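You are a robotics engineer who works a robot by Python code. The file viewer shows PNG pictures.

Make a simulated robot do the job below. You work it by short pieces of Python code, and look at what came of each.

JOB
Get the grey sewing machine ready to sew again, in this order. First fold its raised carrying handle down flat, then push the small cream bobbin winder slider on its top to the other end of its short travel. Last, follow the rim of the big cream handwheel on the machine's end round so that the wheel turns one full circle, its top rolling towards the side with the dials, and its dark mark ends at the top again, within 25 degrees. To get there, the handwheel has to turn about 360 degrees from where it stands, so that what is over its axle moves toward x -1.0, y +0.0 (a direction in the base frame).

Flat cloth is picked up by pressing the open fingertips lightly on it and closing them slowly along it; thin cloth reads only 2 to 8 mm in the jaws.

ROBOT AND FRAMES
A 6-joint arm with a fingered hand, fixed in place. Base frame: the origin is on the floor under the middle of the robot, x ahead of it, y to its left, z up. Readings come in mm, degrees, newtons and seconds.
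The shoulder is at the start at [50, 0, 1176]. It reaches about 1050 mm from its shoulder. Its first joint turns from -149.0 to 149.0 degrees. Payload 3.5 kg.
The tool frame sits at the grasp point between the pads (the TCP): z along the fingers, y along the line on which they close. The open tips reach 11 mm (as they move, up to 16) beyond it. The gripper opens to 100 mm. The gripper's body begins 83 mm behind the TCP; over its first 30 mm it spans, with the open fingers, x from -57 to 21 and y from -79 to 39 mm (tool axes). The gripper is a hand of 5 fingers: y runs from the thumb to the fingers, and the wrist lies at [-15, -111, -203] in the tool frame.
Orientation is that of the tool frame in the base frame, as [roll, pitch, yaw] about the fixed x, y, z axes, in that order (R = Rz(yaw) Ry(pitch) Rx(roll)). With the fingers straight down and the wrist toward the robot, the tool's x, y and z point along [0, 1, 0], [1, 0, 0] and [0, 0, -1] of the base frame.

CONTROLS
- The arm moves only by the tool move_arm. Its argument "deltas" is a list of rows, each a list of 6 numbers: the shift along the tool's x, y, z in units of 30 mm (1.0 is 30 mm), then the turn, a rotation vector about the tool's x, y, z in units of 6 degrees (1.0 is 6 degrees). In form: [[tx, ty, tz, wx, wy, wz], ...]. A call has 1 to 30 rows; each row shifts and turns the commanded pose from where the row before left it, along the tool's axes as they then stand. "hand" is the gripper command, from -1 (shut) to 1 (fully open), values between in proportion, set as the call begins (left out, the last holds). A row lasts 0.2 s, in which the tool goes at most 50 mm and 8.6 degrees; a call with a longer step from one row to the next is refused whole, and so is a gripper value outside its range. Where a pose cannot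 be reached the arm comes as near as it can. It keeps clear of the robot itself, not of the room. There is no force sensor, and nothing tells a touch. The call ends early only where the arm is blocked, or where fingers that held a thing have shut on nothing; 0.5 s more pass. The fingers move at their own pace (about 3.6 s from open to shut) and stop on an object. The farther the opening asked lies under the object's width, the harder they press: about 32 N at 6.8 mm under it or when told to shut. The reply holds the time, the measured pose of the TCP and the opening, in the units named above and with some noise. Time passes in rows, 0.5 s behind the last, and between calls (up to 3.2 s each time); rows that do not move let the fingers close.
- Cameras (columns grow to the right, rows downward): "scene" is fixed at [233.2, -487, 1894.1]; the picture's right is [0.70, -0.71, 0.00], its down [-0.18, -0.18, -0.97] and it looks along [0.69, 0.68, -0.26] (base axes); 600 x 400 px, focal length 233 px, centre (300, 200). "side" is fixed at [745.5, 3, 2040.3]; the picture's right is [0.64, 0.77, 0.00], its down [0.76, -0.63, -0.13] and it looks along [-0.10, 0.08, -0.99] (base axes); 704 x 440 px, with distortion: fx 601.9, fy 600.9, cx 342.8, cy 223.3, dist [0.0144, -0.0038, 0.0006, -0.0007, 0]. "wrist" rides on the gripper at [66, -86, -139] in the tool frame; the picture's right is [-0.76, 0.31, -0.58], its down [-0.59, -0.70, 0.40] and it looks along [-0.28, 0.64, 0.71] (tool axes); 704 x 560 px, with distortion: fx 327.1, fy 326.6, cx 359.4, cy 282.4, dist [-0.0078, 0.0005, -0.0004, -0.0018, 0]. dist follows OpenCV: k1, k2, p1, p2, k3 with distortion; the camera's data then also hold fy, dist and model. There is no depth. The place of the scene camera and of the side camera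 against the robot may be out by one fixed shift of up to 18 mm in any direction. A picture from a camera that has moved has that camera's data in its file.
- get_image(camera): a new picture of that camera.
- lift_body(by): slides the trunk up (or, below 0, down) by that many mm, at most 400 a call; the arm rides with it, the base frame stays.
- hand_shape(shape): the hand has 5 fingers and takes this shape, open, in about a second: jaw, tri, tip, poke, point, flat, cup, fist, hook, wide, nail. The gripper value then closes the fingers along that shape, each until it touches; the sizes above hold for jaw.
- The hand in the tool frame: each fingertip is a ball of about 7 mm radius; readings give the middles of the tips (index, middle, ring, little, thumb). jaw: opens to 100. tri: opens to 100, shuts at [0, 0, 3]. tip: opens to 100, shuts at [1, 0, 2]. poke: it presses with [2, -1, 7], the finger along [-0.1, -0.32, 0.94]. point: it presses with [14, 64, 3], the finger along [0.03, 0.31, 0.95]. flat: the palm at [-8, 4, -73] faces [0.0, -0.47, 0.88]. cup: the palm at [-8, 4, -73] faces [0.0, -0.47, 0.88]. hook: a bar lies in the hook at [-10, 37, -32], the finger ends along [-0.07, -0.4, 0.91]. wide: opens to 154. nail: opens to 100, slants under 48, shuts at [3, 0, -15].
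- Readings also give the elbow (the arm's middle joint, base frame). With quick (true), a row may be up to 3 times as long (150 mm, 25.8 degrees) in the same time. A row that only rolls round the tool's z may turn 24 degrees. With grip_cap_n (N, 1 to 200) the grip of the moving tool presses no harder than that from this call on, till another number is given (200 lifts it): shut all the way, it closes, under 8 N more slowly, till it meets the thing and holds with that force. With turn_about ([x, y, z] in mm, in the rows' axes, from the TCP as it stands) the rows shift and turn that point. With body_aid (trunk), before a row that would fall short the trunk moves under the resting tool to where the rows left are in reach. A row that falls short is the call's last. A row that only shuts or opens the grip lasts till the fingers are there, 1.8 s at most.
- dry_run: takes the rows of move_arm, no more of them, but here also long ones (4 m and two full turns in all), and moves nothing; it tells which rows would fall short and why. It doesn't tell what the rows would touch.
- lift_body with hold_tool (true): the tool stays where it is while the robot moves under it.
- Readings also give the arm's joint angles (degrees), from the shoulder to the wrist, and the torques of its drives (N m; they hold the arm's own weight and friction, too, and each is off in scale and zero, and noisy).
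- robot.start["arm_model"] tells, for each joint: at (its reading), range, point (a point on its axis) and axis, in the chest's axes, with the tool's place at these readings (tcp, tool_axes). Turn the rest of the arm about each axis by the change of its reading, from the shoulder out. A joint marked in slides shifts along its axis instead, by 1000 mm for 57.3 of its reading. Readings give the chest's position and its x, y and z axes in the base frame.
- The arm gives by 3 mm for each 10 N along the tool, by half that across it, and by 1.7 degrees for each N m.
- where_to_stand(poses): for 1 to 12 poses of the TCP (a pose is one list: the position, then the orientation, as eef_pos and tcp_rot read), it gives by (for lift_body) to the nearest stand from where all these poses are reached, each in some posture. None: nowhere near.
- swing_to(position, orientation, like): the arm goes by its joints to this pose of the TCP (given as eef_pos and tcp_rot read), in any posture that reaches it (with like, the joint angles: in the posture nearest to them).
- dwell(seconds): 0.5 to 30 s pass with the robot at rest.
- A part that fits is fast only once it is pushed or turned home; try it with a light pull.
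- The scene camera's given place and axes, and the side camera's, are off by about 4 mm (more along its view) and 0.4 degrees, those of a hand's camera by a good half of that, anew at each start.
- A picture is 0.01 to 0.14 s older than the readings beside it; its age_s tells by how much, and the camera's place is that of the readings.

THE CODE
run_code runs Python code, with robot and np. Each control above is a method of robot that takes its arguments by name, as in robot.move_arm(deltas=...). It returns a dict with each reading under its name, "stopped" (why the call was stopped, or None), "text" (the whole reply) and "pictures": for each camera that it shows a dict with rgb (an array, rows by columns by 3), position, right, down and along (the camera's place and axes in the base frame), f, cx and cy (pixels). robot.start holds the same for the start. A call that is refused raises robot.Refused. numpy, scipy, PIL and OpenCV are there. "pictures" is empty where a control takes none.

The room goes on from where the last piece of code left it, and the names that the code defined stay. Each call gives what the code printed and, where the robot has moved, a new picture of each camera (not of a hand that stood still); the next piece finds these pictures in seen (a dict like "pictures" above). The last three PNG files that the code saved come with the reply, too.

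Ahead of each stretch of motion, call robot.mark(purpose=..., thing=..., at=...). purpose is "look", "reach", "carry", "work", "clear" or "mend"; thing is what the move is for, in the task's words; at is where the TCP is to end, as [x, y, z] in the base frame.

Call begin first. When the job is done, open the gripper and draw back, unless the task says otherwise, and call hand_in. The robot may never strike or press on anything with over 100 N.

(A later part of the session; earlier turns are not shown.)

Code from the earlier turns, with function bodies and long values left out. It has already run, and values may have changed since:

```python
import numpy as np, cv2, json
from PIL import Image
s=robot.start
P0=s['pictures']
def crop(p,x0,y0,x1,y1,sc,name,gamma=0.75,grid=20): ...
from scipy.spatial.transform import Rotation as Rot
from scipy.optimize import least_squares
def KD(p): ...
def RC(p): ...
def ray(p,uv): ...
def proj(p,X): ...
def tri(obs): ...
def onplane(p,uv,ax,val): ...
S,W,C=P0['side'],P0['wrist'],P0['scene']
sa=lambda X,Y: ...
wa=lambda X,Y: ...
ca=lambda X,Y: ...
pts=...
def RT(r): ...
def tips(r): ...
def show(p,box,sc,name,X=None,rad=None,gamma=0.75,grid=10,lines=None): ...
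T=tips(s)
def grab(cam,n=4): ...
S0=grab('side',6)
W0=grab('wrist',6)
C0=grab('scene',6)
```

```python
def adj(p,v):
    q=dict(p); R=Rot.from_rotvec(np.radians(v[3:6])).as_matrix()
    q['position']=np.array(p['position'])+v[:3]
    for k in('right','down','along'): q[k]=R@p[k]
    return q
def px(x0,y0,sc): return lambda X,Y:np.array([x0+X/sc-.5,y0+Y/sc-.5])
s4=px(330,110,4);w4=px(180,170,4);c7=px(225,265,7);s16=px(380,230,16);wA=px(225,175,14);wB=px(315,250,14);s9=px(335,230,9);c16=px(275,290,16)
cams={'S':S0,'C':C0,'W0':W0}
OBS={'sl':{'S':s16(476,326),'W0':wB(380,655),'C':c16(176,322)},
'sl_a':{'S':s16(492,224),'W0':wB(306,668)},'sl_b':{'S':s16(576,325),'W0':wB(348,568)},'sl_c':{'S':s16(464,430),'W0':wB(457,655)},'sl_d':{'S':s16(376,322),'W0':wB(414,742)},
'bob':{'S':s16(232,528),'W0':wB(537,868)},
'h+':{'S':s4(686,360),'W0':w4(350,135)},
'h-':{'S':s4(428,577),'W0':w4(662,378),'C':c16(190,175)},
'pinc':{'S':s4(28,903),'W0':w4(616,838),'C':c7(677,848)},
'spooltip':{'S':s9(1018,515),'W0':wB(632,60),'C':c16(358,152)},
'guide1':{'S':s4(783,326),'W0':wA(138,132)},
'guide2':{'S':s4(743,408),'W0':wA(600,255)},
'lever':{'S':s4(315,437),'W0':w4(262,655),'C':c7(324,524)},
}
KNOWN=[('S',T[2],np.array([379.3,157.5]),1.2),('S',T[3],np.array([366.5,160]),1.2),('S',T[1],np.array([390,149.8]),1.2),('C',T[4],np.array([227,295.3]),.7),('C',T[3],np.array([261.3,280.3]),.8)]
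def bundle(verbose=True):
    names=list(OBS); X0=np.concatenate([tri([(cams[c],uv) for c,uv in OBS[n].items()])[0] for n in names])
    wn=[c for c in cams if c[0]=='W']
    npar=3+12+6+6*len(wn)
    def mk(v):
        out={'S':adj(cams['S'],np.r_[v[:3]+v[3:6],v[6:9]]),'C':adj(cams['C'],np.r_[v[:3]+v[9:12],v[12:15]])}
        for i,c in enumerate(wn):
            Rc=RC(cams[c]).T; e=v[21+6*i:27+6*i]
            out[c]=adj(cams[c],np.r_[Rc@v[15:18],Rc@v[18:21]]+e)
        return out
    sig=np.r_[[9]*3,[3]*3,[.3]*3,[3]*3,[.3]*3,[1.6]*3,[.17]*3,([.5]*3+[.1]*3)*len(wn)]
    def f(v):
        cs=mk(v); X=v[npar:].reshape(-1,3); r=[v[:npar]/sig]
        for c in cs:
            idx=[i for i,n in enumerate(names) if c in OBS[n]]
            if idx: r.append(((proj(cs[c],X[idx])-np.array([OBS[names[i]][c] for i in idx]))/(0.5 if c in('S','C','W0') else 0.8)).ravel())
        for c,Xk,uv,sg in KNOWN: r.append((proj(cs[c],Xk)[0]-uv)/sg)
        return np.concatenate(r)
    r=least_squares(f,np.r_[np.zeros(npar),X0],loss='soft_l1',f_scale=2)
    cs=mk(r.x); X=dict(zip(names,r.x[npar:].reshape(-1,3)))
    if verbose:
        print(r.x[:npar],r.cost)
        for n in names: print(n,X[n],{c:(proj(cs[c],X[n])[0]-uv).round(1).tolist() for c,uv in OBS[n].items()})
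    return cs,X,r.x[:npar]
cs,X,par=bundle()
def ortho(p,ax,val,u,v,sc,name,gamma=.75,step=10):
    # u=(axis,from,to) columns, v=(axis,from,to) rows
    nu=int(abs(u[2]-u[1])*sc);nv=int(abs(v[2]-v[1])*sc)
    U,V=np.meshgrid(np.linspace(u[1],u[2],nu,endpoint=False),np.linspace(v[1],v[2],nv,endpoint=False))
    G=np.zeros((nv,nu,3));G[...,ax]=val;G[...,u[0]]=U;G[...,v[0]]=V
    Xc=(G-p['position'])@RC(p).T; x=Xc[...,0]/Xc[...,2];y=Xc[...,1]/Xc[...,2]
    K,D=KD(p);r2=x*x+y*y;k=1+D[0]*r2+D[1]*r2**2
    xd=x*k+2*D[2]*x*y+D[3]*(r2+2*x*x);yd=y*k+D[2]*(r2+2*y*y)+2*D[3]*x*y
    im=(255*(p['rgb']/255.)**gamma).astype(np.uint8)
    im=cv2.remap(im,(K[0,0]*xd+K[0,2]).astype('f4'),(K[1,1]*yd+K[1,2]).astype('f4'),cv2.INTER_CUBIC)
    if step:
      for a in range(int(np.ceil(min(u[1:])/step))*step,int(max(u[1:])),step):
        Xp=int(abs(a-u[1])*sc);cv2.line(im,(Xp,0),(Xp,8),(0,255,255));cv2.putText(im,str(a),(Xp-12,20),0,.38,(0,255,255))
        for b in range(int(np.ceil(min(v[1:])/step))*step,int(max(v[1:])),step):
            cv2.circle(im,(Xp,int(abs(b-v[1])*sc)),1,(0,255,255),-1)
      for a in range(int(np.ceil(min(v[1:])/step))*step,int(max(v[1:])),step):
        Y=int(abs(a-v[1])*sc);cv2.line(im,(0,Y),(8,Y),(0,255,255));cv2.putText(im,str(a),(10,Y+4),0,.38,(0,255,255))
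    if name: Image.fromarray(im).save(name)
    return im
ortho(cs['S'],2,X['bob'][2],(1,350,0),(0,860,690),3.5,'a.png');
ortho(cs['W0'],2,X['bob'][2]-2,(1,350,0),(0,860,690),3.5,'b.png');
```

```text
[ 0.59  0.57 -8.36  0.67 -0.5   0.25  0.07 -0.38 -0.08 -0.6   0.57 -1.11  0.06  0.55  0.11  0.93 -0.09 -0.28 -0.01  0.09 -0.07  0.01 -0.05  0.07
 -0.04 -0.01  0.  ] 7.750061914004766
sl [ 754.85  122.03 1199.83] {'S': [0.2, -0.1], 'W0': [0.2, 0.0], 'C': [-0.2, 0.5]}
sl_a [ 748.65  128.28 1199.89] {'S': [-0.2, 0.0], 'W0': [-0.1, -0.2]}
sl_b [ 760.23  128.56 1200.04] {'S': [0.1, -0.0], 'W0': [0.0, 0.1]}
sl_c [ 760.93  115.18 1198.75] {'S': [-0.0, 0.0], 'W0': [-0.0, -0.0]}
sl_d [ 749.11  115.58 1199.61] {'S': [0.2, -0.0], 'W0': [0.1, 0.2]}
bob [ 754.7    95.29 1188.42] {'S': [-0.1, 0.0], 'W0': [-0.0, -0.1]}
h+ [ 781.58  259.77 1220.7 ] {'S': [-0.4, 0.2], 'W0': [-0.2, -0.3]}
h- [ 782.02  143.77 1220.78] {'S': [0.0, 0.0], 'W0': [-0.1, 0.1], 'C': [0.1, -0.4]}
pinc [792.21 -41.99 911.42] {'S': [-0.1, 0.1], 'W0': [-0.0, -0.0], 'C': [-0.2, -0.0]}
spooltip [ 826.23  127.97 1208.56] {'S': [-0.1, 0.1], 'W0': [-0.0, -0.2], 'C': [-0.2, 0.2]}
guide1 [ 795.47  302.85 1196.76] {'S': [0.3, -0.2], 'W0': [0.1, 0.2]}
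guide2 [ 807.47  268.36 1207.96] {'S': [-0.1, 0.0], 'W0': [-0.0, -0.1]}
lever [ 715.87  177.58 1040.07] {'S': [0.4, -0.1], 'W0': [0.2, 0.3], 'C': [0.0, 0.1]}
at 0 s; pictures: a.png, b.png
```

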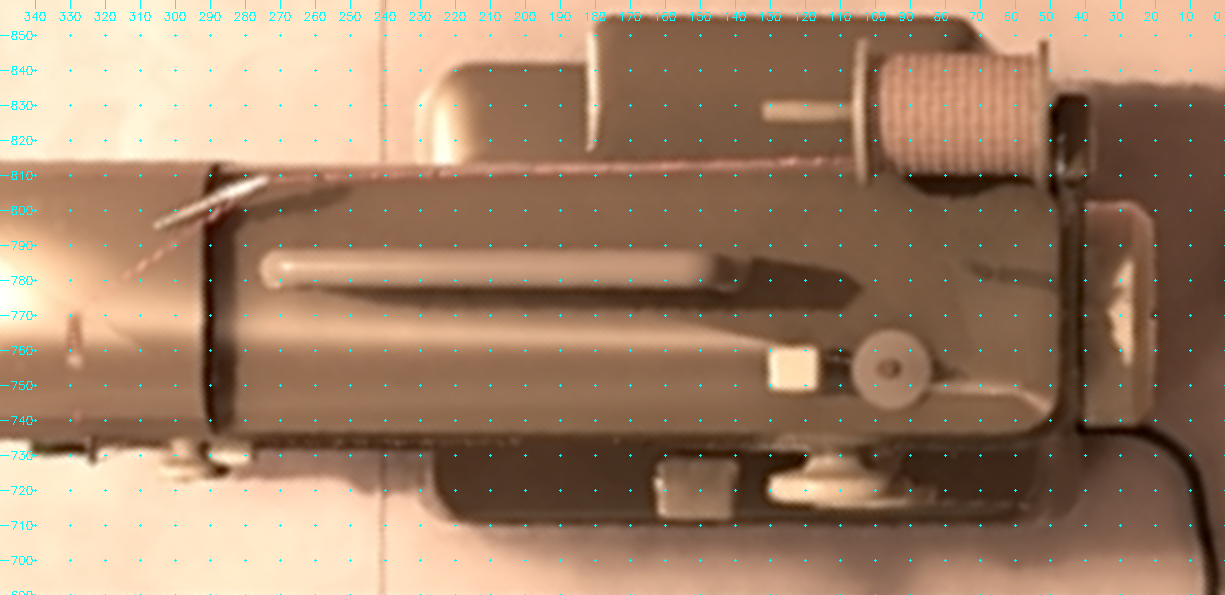

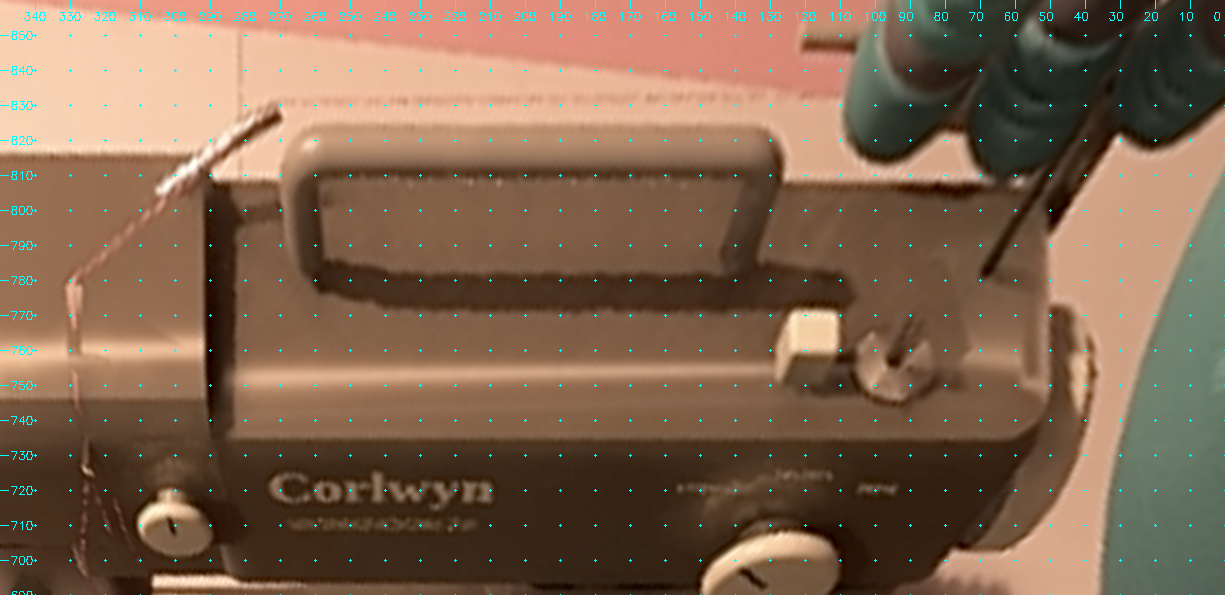

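```python
from scipy.spatial.transform import Slerp
R_down=np.array([[0,1,0],[1,0,0],[0,0,-1.]]).T
def rot(ax,deg): return Rot.from_rotvec(np.radians(deg)*np.array(ax,float)).as_matrix()
R_h=rot([0,1,0],12)@R_down
print(R_h@[0.03,0.31,0.95])
tipT=np.array([14,62,-3.5])
robot.mark(purpose='reach',thing='carrying handle',at=(np.array([783,205,1255])-R_h@tipT).tolist())
r=robot.hand_shape(shape='point');print(r['text'])
last=r
cmd=list(RT(s))
def rows_for(poses,start):
    R,t=start;rows=[]
    for R2,t2 in poses:
        rows.append(list(R.T@(t2-t)/30)+list(np.degrees(Rot.from_matrix(R.T@R2).as_rotvec())/6)); R,t=R2,t2
    return [[float(x) for x in r] for r in rows]
def ease(n): 
    u=np.arange(1,n+1)/n; return u*u*(3-2*u)
def tip_path(R1,p1,n,start=None,via=None):
    R0,t0=start or cmd; p0=t0+R0@tipT; p1=np.array(p1,float)
    sl=Slerp([0,1],Rot.from_matrix([R0,R1]));out=[]
    ctrl=[p0]+[np.array(v,float) for v in (via or [])]+[p1]
    for u in ease(n):
        c=list(ctrl)
        while len(c)>1: c=[a*(1-u)+b*u for a,b in zip(c,c[1:])]
        R=sl(min(u,1)).as_matrix(); out.append((R,c[0]-R@tipT))
    return out
LOG=[]
def go(poses,**kw):
    global last,cmd
    r=robot.move_arm(deltas=rows_for(poses,cmd),**kw); last=r; LOG.append(r)
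    cmd=list(poses[-1]); R,t=RT(r)
    print('stopped',r['stopped'],'t',r['clock'],'err',t-cmd[1],np.degrees(Rot.from_matrix(R@cmd[0].T).as_rotvec()))
    print(' tip',tips(r)[0],'tool',r['fingertips'][0],'\n q',r['joint angles'],'\n tq',r['joint torques'])
    return r
tipT=np.array(r['fingertips'][0])
print(robot.dry_run(deltas=rows_for(tip_path(R_h,[783,205,1255],9),cmd))['text'])
```

```text
[ 0.11  0.03 -0.99]
clock: 1.6
eef_pos: [595.0, 165.6, 1371.5]
tcp_rot: [179.9, 0.2, 90.0]
gripper_width: 0.0
shape: point
fingertips: [[13.7, 65.7, -4.8], [-9.8, -17.9, -37.9], [-23.5, -20.2, -43.1], [-36.0, -18.2, -45.7], [17.4, 37.8, -21.6]]
joint angles: [-19.0, 130.9, 0.0, 7.4, -11.4, -95.3, 14.3]
joint torques: [-0.19, 13.91, -0.3, 18.73, -0.1, 0.92, 0.0]
elbow: [415.9, 127.7, 1508.6]
trunk travel left (down, up): [-671.0, 39.0]
chest position: [-0.9, 1.3, 1176.2]
chest axes: [[1.0, 0.0, 0.0009], [0.0, 1.0, -0.001], [-0.0009, 0.001, 1.0]]
every row is in reach
fingertips at the last pose, as now bent (base frame): [[785.0, 205.0, 1255.0], [710.0, 181.0, 1305.0], [709.0, 168.0, 1311.0], [711.0, 155.0, 1313.0], [761.0, 209.0, 1278.0]]
at 2 s; pictures: scene, wrist, side
```

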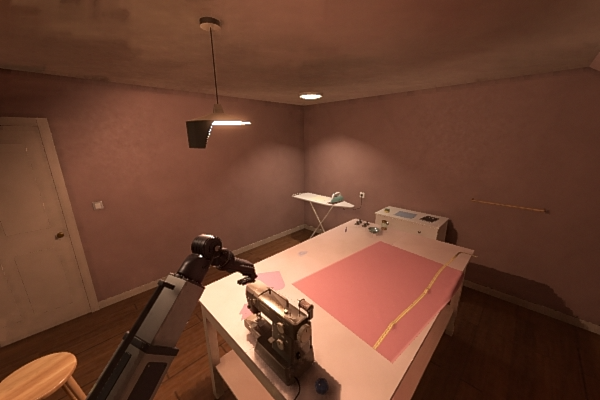

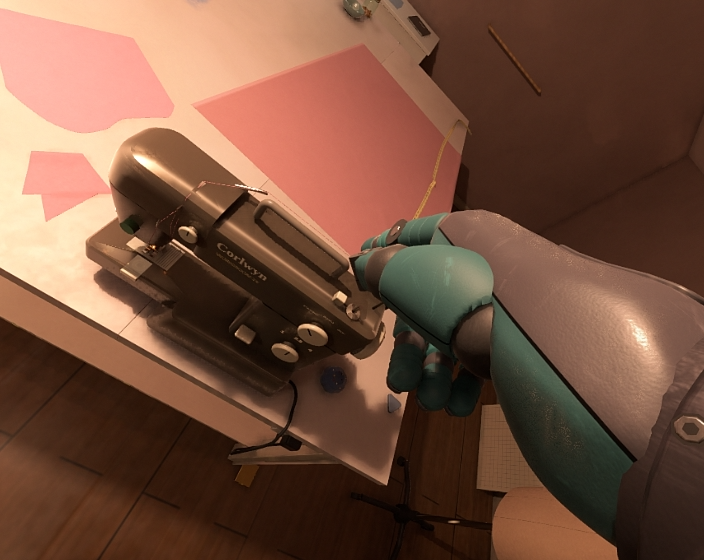

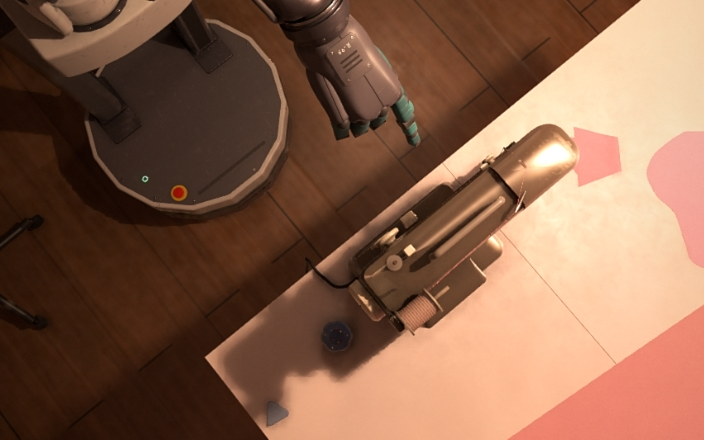

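```python
S1=seen['side'];C1=seen['scene'];r1=last
R_h=rot([0,1,0],15)@R_down
ps=tip_path(R_h,[785,205,1255],10,via=[[770,202,1330]])
robot.mark(purpose='reach',thing='carrying handle',at=ps[-1][1].tolist())
r2=go(ps)
W2=grab('wrist');S2=grab('side');C2=grab('scene')
show(W2,(200,150,520,470),3.4,'a.png',tips(r2),7,grid=20)
show(S1,(385,105,440,160),14,'b.png',None)
show(adj(S1,np.r_[par[:3]+par[3:6],par[6:9]]),(385,105,440,160),14,'b.png',tips(r1),7)
show(adj(C2,np.r_[par[:3]+par[9:12],par[12:15]]),(240,250,320,330),11,'c.png',tips(r2),7)
```

```text
stopped None t 4.5 err [ 2.8   0.   -2.07] [0.1 0.1 0. ]
 tip [ 784.05  206.02 1252.82] tool [14.7, 62.1, -3.8] 
 q [-15.7, 116.2, 0.0, 13.5, -5.7, -94.9, 14.1] 
 tq [0.22, 18.12, -0.73, 12.52, -0.04, 0.68, 0.03]
at 4 s; pictures: scene, wrist, side, a.png, b.png, c.png
```

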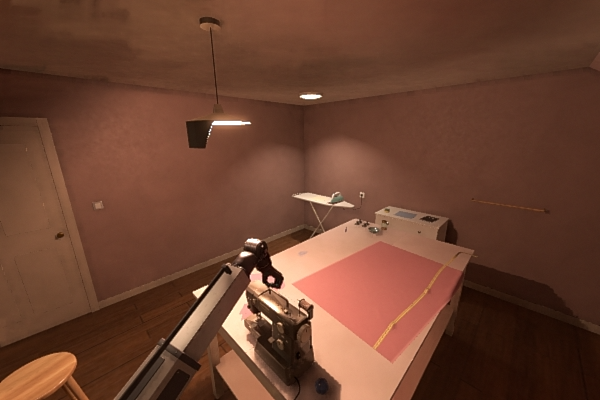

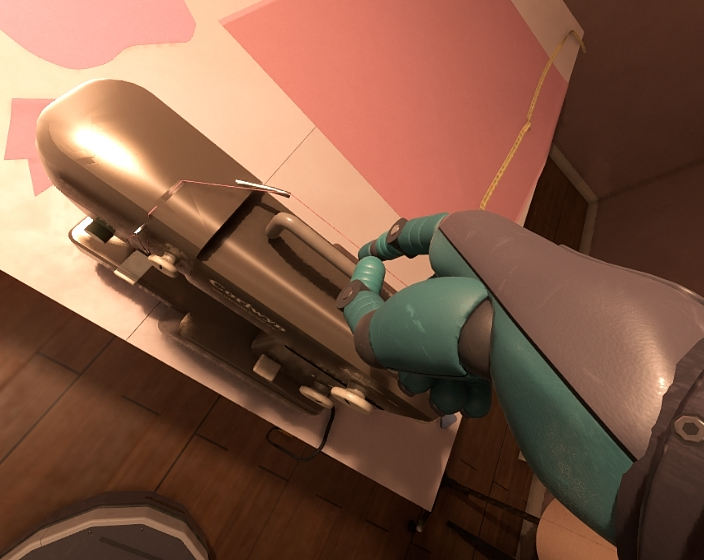

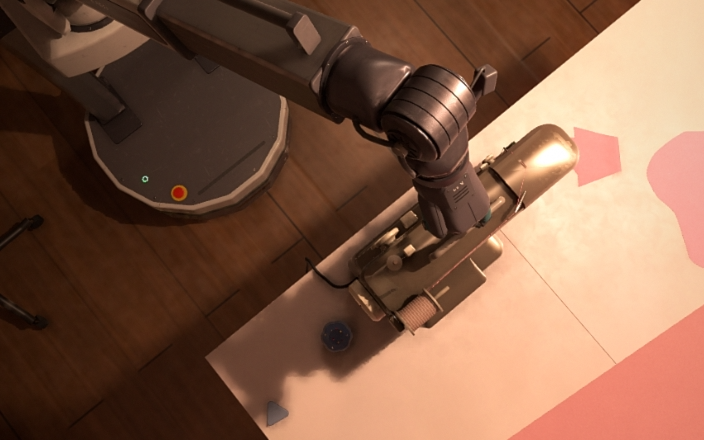

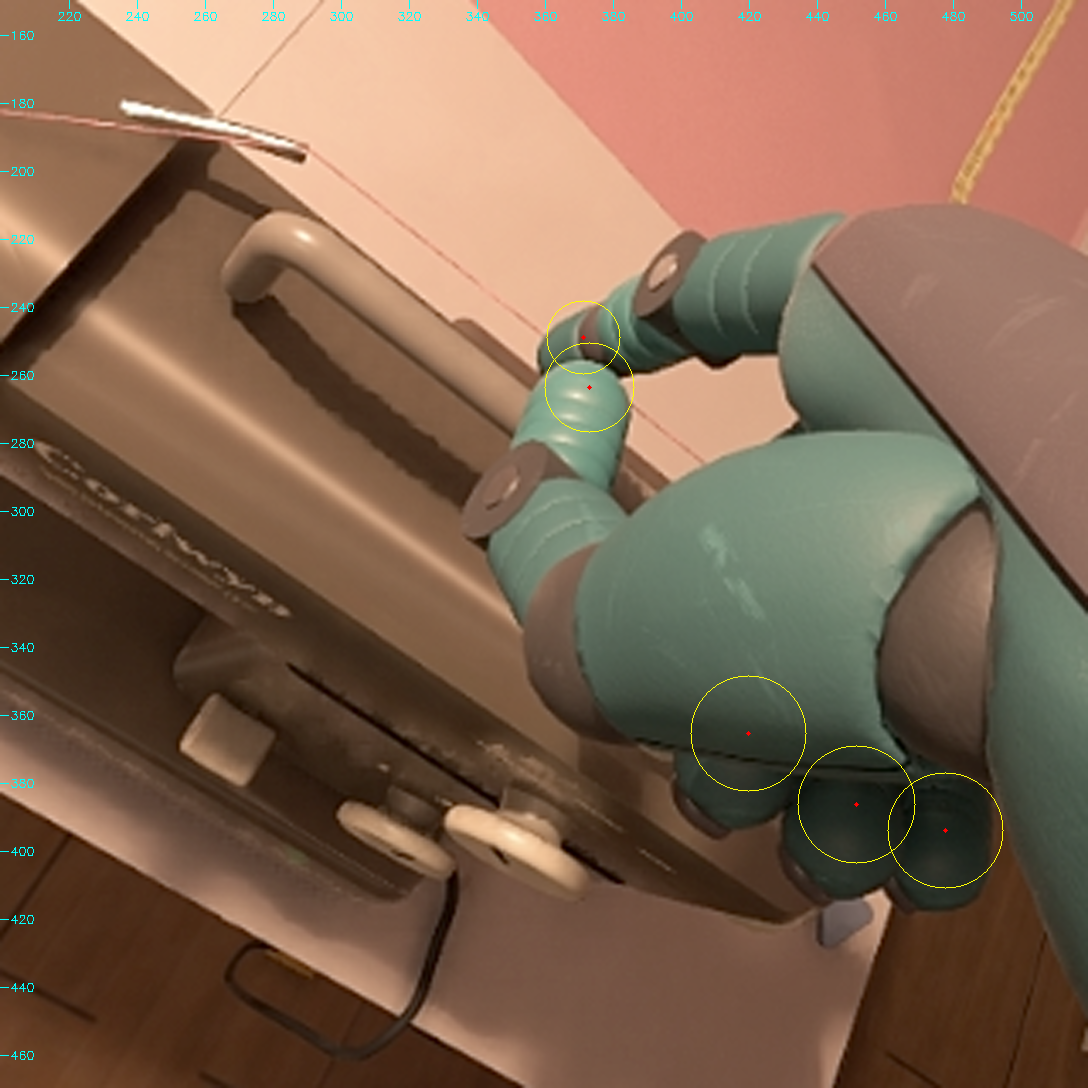

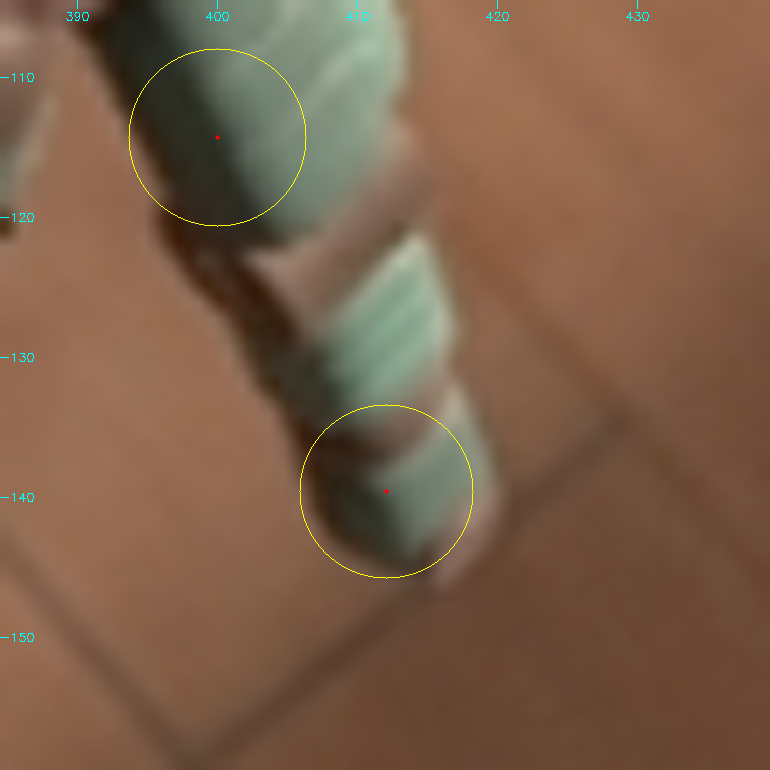

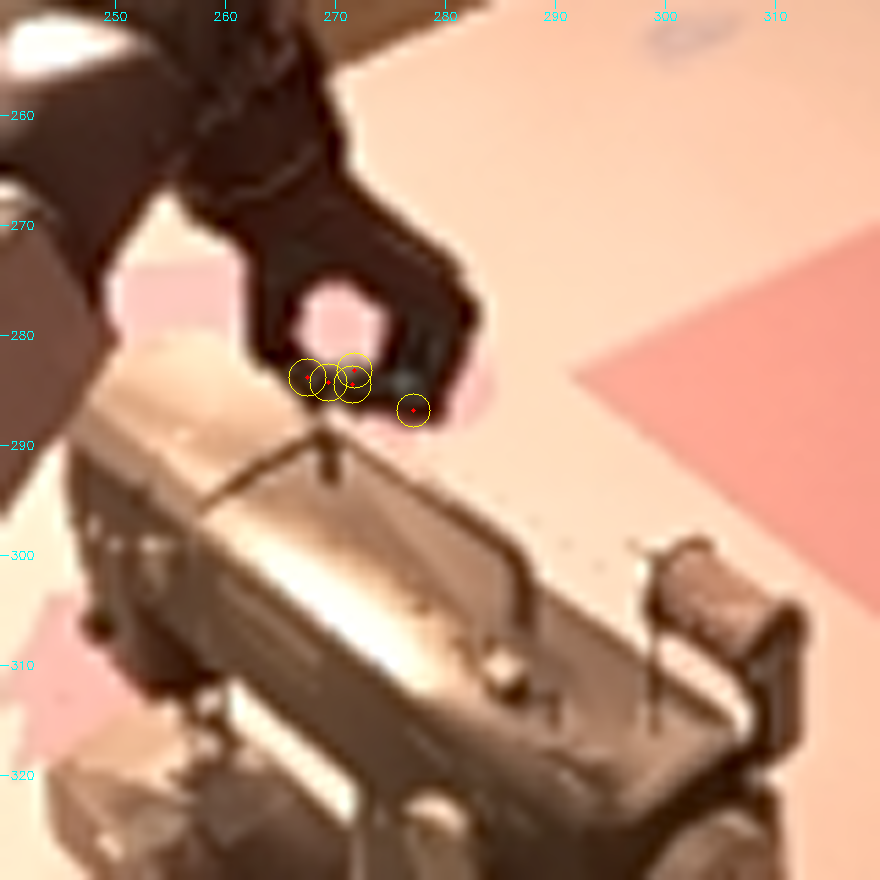

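```python
g=robot.get_image(camera='wrist');print(g['text']);print(g['pictures']['wrist']['position'],W2['position'])
R,t=RT(r2);print(R.T@(W2['position']-t), RT(s)[0].T@(W0['position']-RT(s)[1]))
W2=grab('wrist')
show(W2,(160,160,320,290),7,'a.png')
show(W2,(235,335,395,435),7,'b.png')
show(W0,(225,305,345,375),9,'c.png')
```

```text
taken
[ 674.3  257.5 1422.1] [ 674.3  257.5 1422.1]
[  66.47  -87.93 -138.56] [  67.81  -85.8  -139.24]
at 4 s; pictures: a.png, b.png, c.png
```

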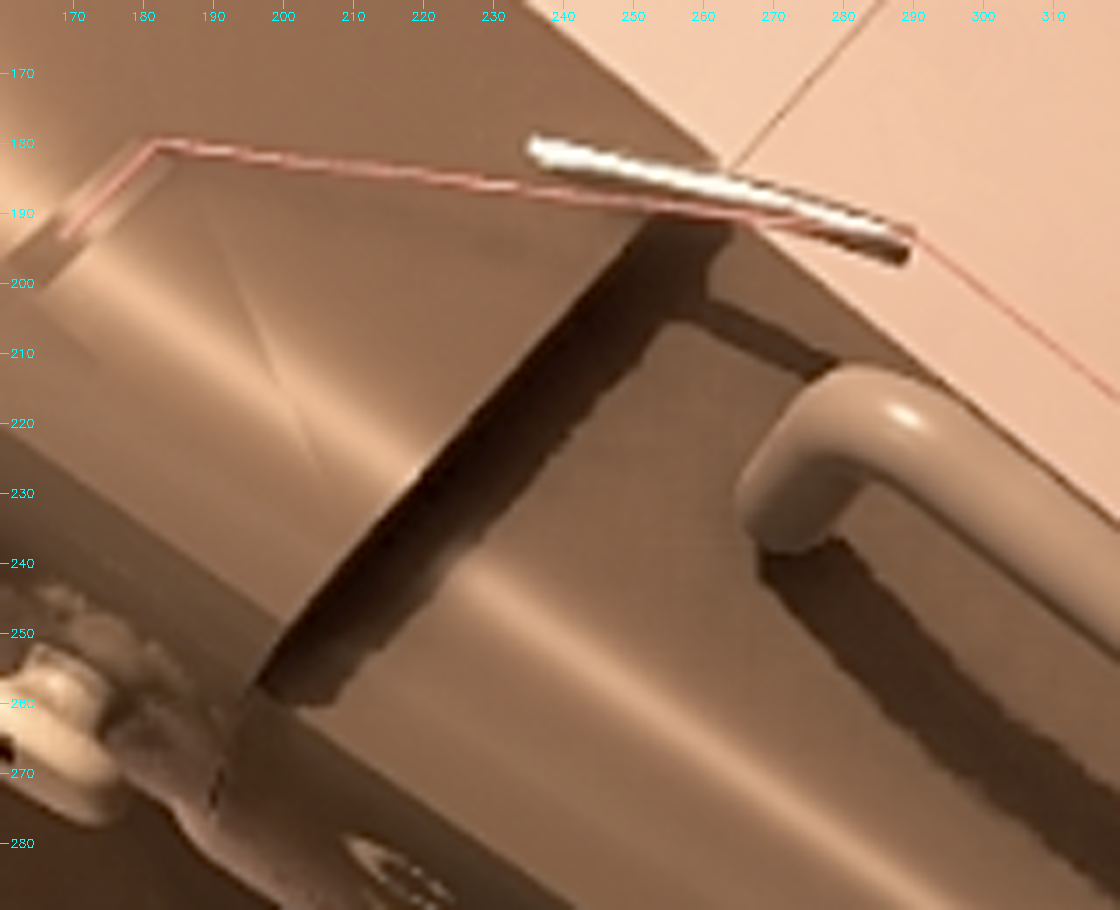

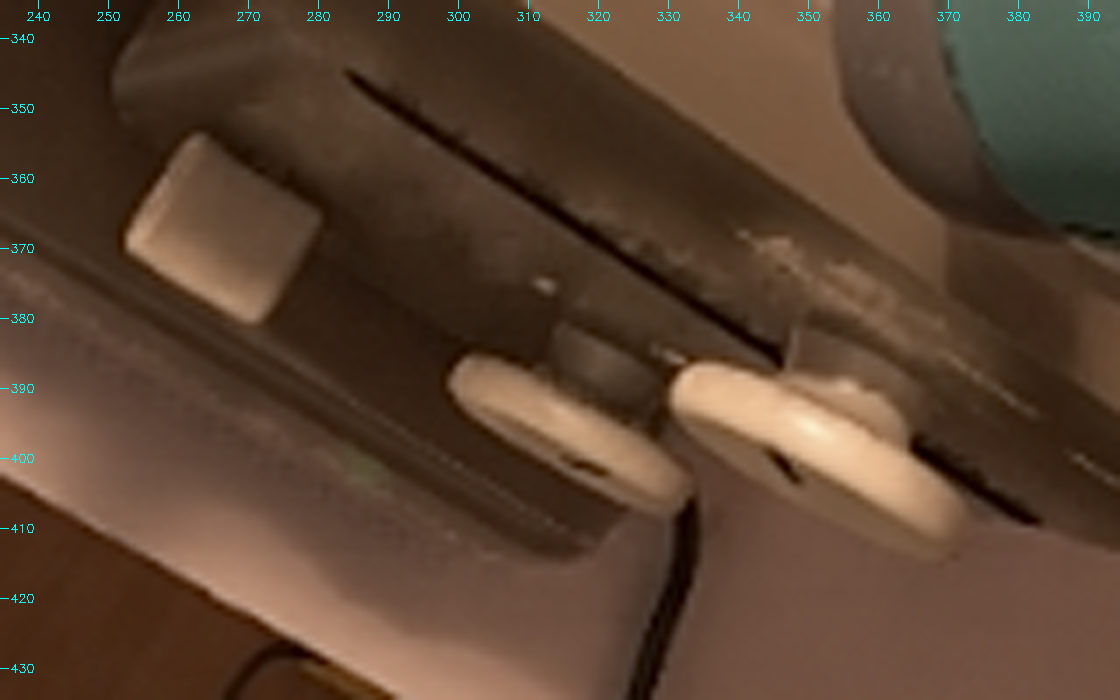

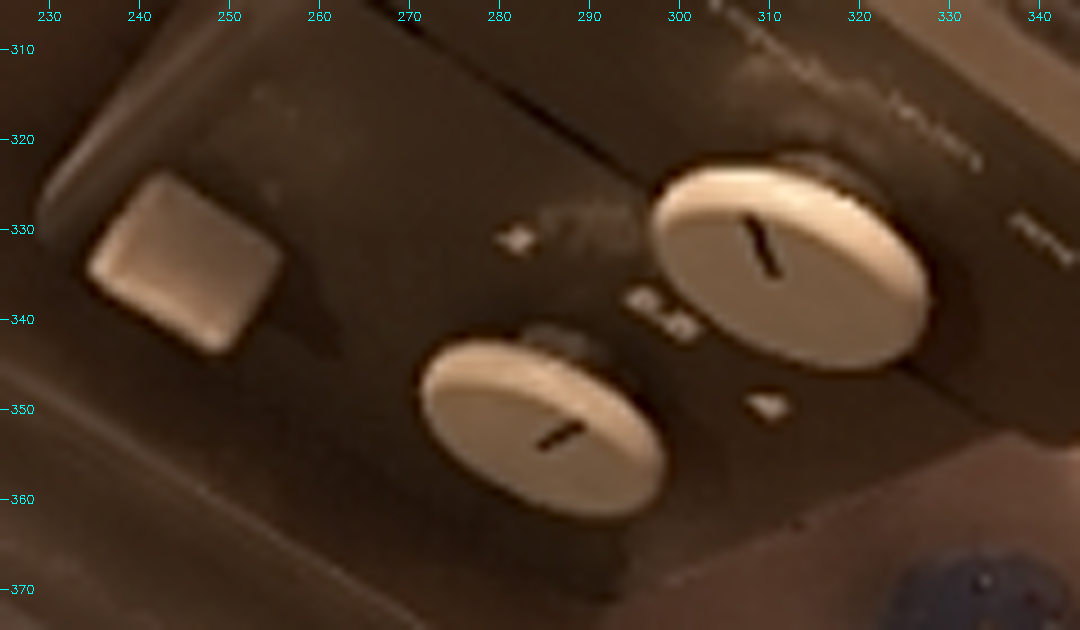

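```python
a7=px(160,160,7);b7=px(235,335,7);c9=px(225,305,9)
cams['W2']=W2
OBS['guide1']['W2']=a7(531,148);OBS['guide2']['W2']=a7(910,248)
OBS['lever']={'S':s4(315,437),'W0':c9(186,262),'C':c7(324,524),'W2':b7(224,227)}
OBS['m1']={'W0':c9(763,246),'W2':b7(785,464)};OBS['m2']={'W0':c9(561,436),'W2':b7(582,465)};OBS['one']={'W0':c9(517,238),'W2':b7(545,285)}
OBS['h+']['W2']=a7(872,415)
OBS['tu']={'W0':w4(103,45),'W2':a7(157,145),'S':s4(781,229)}
OBS['f+']={'W0':wA(452,578),'W2':a7(790,508)}
OBS['f-']={'W0':wB(285,350),'S':s16(835,425)}
KNOWN.append(('S',tips(r1)[0],np.array([413,139]),1.2))
cs,X,par=bundle()
def handle(hx,hz,L,ang,y0=141,y1=262):
    d=np.array([np.sin(np.radians(ang)),0,np.cos(np.radians(ang))])*L
    return np.array([[hx,y0,hz],[hx,y0,hz]+d,[hx,y1,hz]+d,[hx,y1,hz]])
H=handle(782,1191,30,0)
show(cs['W2'],(240,180,380,300),7,'a.png',lines=[H]);show(cs['W0'],(240,180,380,300),7,'b.png',lines=[H]);show(cs['S'],(400,180,520,280),8,'c.png',lines=[H])
```

```text
[  2.04   1.78 -10.69   0.9   -0.57  -0.05  -0.01  -0.18  -0.07  -0.67   0.77  -0.99   0.11   0.55   0.14   1.11  -0.9   -0.07  -0.08   0.18  -0.09
  -0.04  -0.37  -0.15  -0.09   0.05  -0.07   0.19   0.34   0.21   0.03  -0.05   0.05] 12.658363618196702
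sl [ 753.52  121.29 1201.73] {'S': [0.2, -0.1], 'W0': [0.2, 0.0], 'C': [-0.2, 0.5]}
sl_a [ 747.37  127.51 1201.8 ] {'S': [-0.2, 0.0], 'W0': [-0.1, -0.2]}
sl_b [ 758.88  127.77 1201.95] {'S': [0.1, -0.0], 'W0': [0.0, 0.1]}
sl_c [ 759.57  114.46 1200.67] {'S': [-0.1, 0.0], 'W0': [-0.0, -0.1]}
sl_d [ 747.82  114.88 1201.53] {'S': [0.2, -0.0], 'W0': [0.1, 0.2]}
bob [ 753.33   94.67 1190.44] {'S': [-0.1, 0.0], 'W0': [-0.0, -0.1]}
h+ [ 780.4   258.3  1222.49] {'S': [-0.2, 0.3], 'W0': [-0.1, -0.5], 'W2': [-0.1, 0.4]}
h- [ 780.6   142.91 1222.51] {'S': [0.0, 0.0], 'W0': [-0.1, 0.1], 'C': [0.2, -0.4]}
pinc [789.66 -42.22 916.09] {'S': [-0.1, 0.1], 'W0': [-0.1, -0.0], 'C': [-0.3, -0.0]}
spooltip [ 824.48  127.13 1210.41] {'S': [-0.2, 0.1], 'W0': [-0.0, -0.2], 'C': [-0.2, 0.2]}
guide1 [ 793.61  300.65 1198.66] {'S': [-0.0, -0.2], 'W0': [0.1, 0.4], 'W2': [-0.0, -0.7]}
guide2 [ 805.57  266.26 1210.  ] {'S': [-0.4, 0.1], 'W0': [0.2, 0.1], 'W2': [-0.4, -0.8]}
lever [ 714.19  176.07 1043.46] {'S': [0.3, -0.1], 'W0': [0.0, 0.2], 'C': [0.0, 0.1], 'W2': [0.2, 0.1]}
m1 [ 713.91  123.59 1153.35] {'W0': [-0.1, -0.0], 'W2': [0.1, 0.0]}
m2 [ 708.75  116.09 1076.71] {'W0': [-0.2, -0.0], 'W2': [0.3, 0.1]}
one [ 725.97  141.13 1091.14] {'W0': [-0.0, -0.0], 'W2': [0.0, 0.0]}
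tu [ 767.41  322.38 1202.66] {'W0': [0.1, 0.2], 'W2': [0.1, 0.1], 'S': [0.4, -0.3]}
f+ [ 781.79  259.45 1192.  ] {'W0': [0.1, 0.1], 'W2': [-0.2, -0.1]}
f- [ 779.9   140.4  1195.87] {'W0': [0.0, 0.1], 'S': [0.1, -0.0]}
at 4 s; pictures: a.png, b.png, c.png
```

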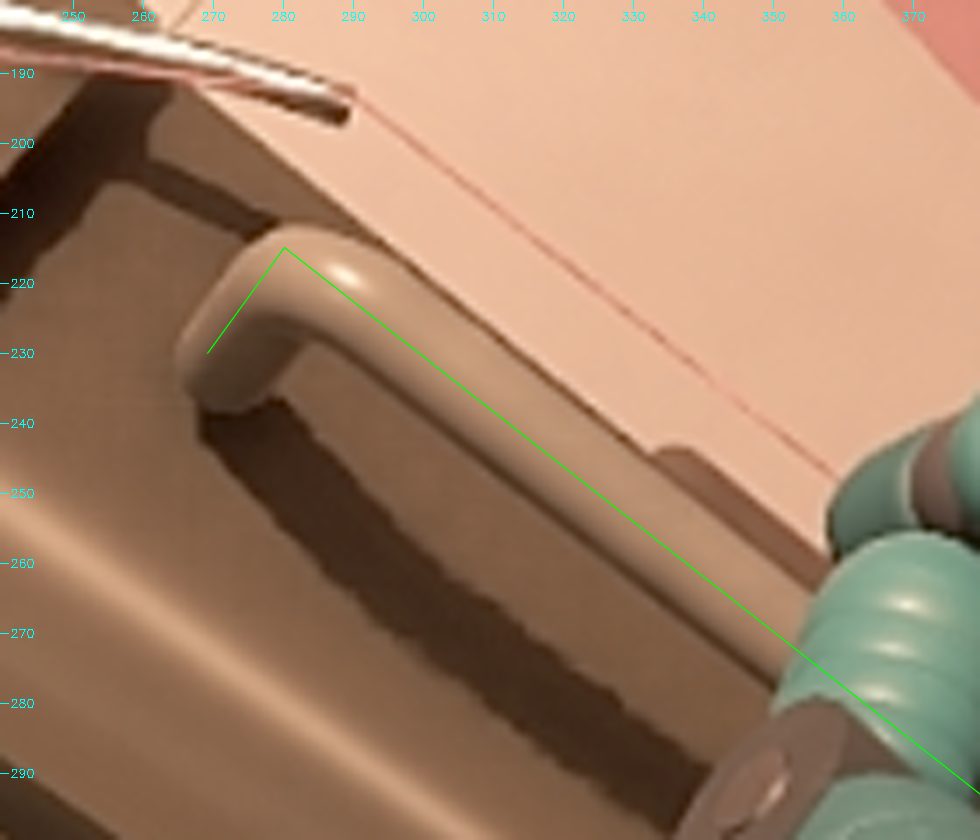

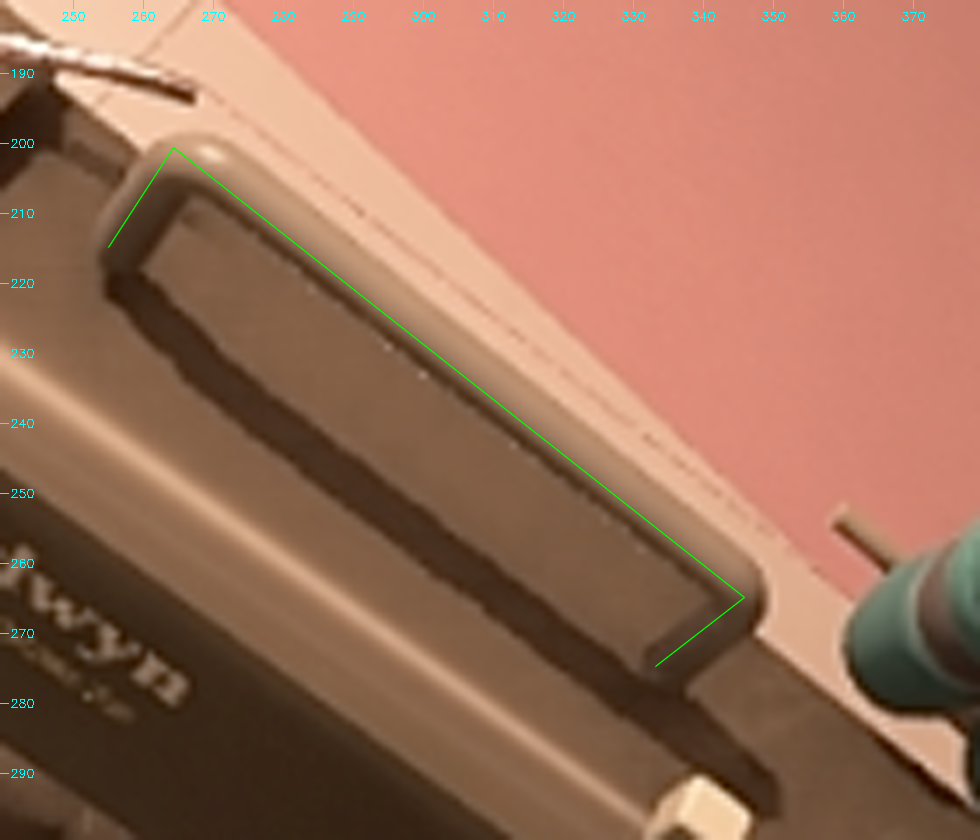

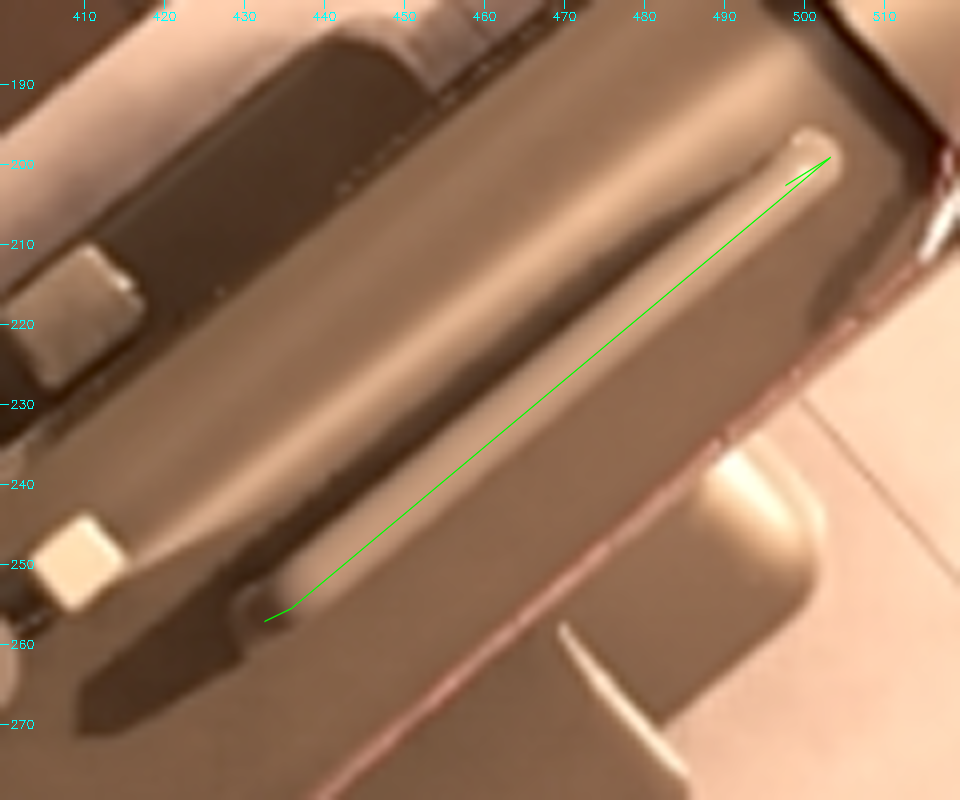

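```python
tipT=np.array([14.2,62,-3.7])
def fixW(p):
    Rc=RC(p).T; return adj(p,np.r_[Rc@par[15:18],Rc@par[18:21]])
fixS=lambda p:adj(p,np.r_[par[:3]+par[3:6],par[6:9]])
fixC=lambda p:adj(p,np.r_[par[:3]+par[9:12],par[12:15]])
def P(R,p): return (R,np.array(p,float)-R@tipT)
ps=[P(R_h,[x,203,z]) for x,z in [(790,1251),(795,1243),(797,1234),(796.5,1227),(794,1224),(791,1223),(788.5,1223)]]
robot.mark(purpose='reach',thing='carrying handle',at=ps[-1][1].tolist())
r3=go(ps)
W3=grab('wrist')
R,t=RT(r3);print(R.T@(W3['position']-t))
H=handle(781.3,1192,31.5,0,140,260)
show(fixW(W3),(240,160,420,320),6,'a.png',tips(r3)[:1],7,lines=[H])
show(fixS(grab('side')),(400,170,540,280),7,'b.png',lines=[H])
```

```text
stopped None t 6.2 err [ 2.95  0.5  -0.07] [ 0.1 -0.  -0.1]
 tip [ 793.84  203.11 1222.52] tool [13.9, 64.4, -3.9] 
 q [-15.4, 113.7, 0.0, 13.1, -5.6, -92.4, 14.1] 
 tq [-1.01, 18.35, -0.3, 10.64, 0.07, 0.28, 0.04]
[  65.69  -85.06 -137.35]
at 6 s; pictures: scene, wrist, side, a.png, b.png
```

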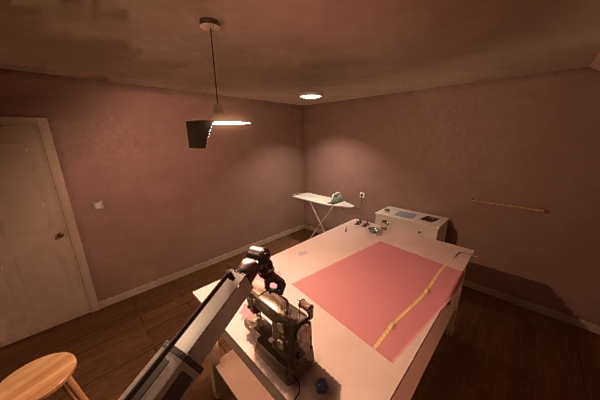

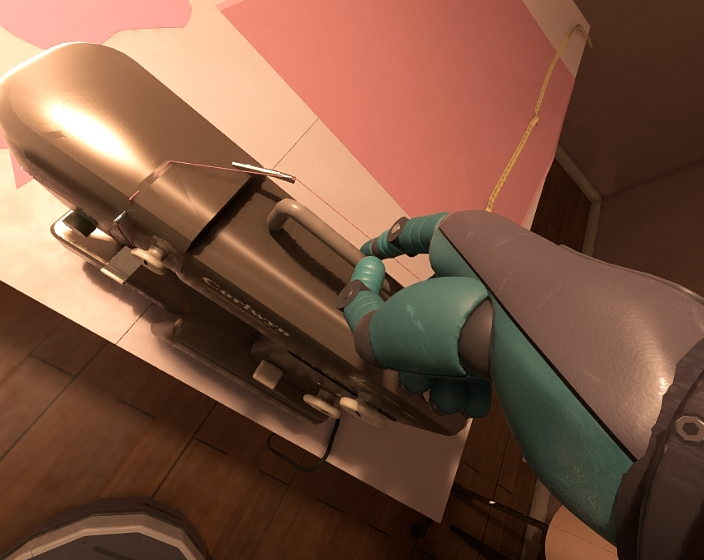

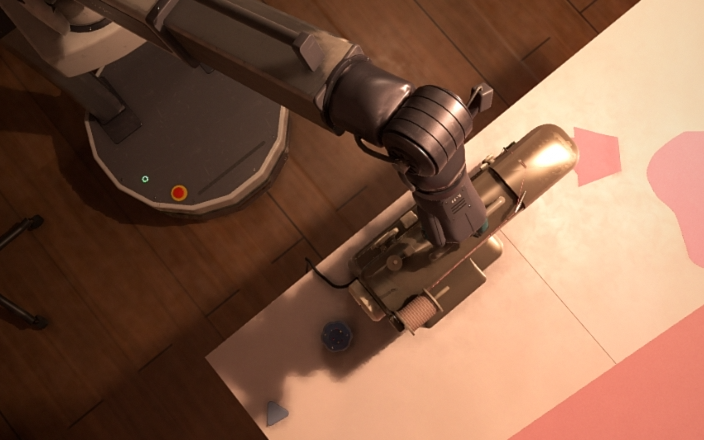

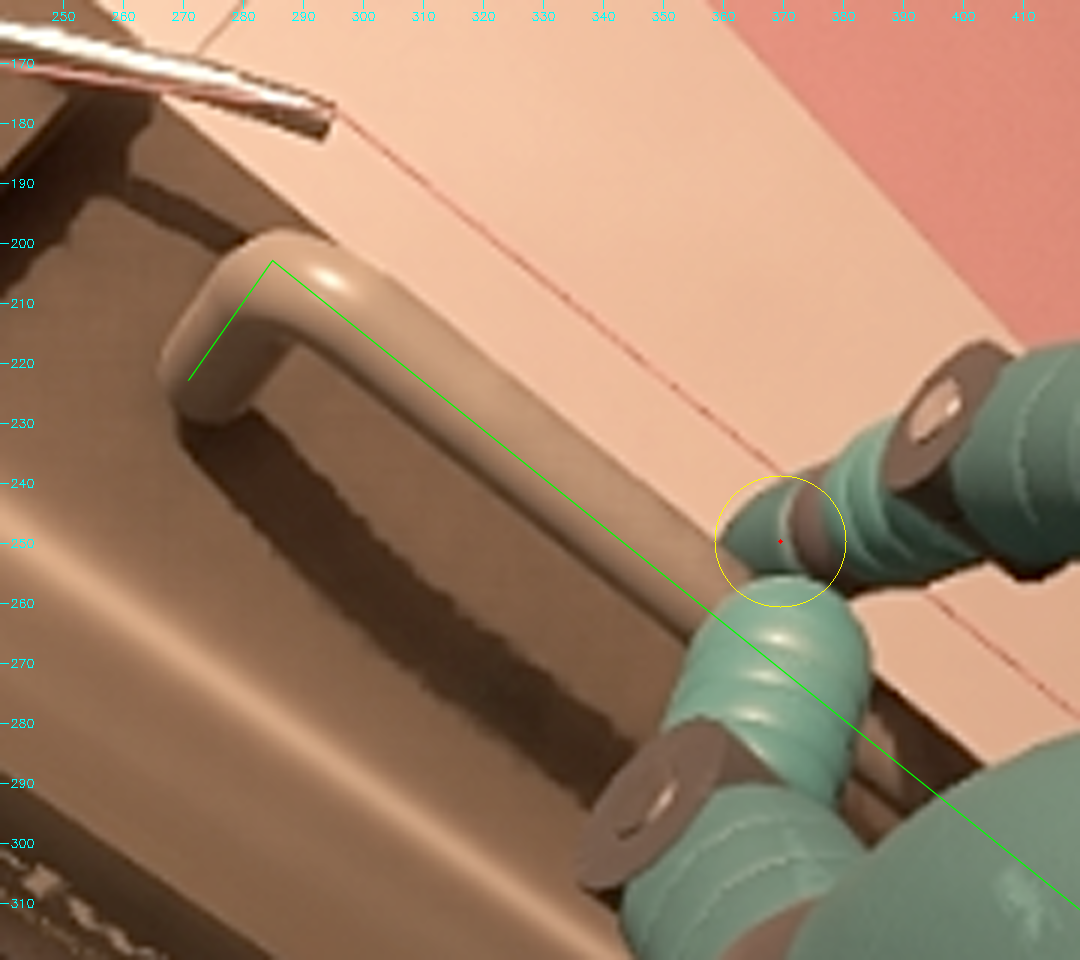

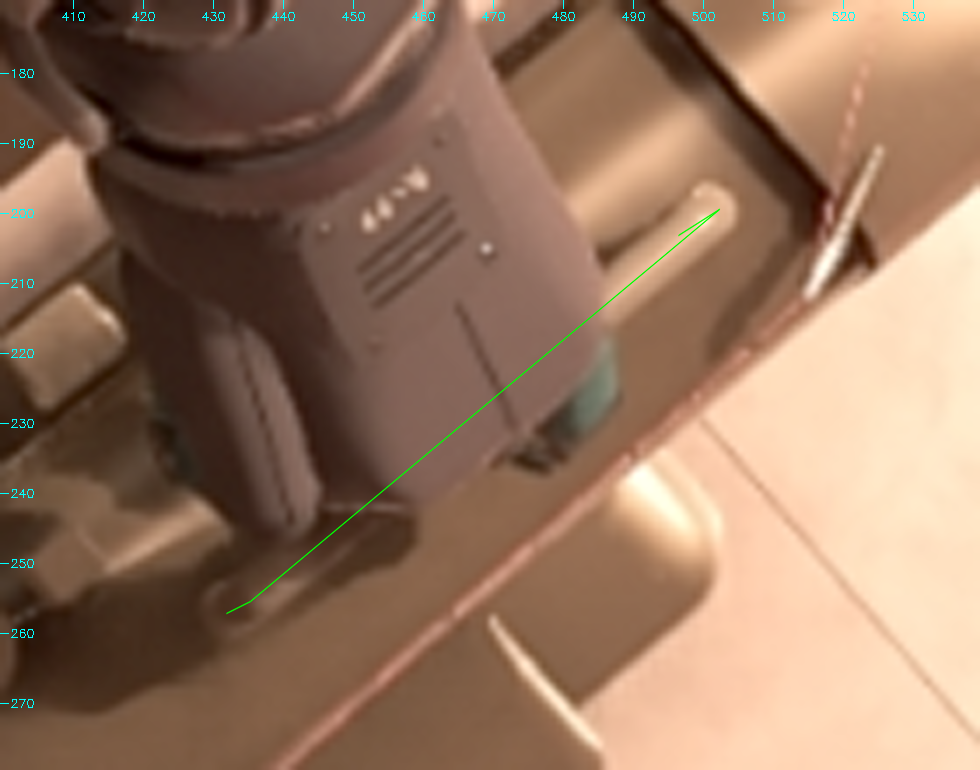

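```python
ps=[P(R_h,[x,203,z]) for x,z in [(786,1222.5),(783.5,1222)]]
robot.mark(purpose='work',thing='carrying handle',at=ps[-1][1].tolist())
r4=go(ps)
W4=grab('wrist')
R,t=RT(r4);print(R.T@(W4['position']-t))
show(fixW(W4),(240,160,420,320),6,'a.png',tips(r4)[:1],7,lines=[H])
show(fixS(grab('side')),(400,170,540,280),7,'b.png',lines=[H])
```

```text
stopped None t 7.0 err [ 4.15  1.1  -0.47] [ 0.1 -0.1 -0.2]
 tip [ 793.12  202.99 1222.91] tool [13.3, 66.9, -6.3] 
 q [-15.5, 113.8, 0.0, 12.9, -5.7, -92.4, 14.3] 
 tq [-1.25, 18.07, -0.39, 6.75, 0.33, -0.5, -0.12]
[  64.9   -87.23 -138.72]
at 7 s; pictures: scene, wrist, side, a.png, b.png
```

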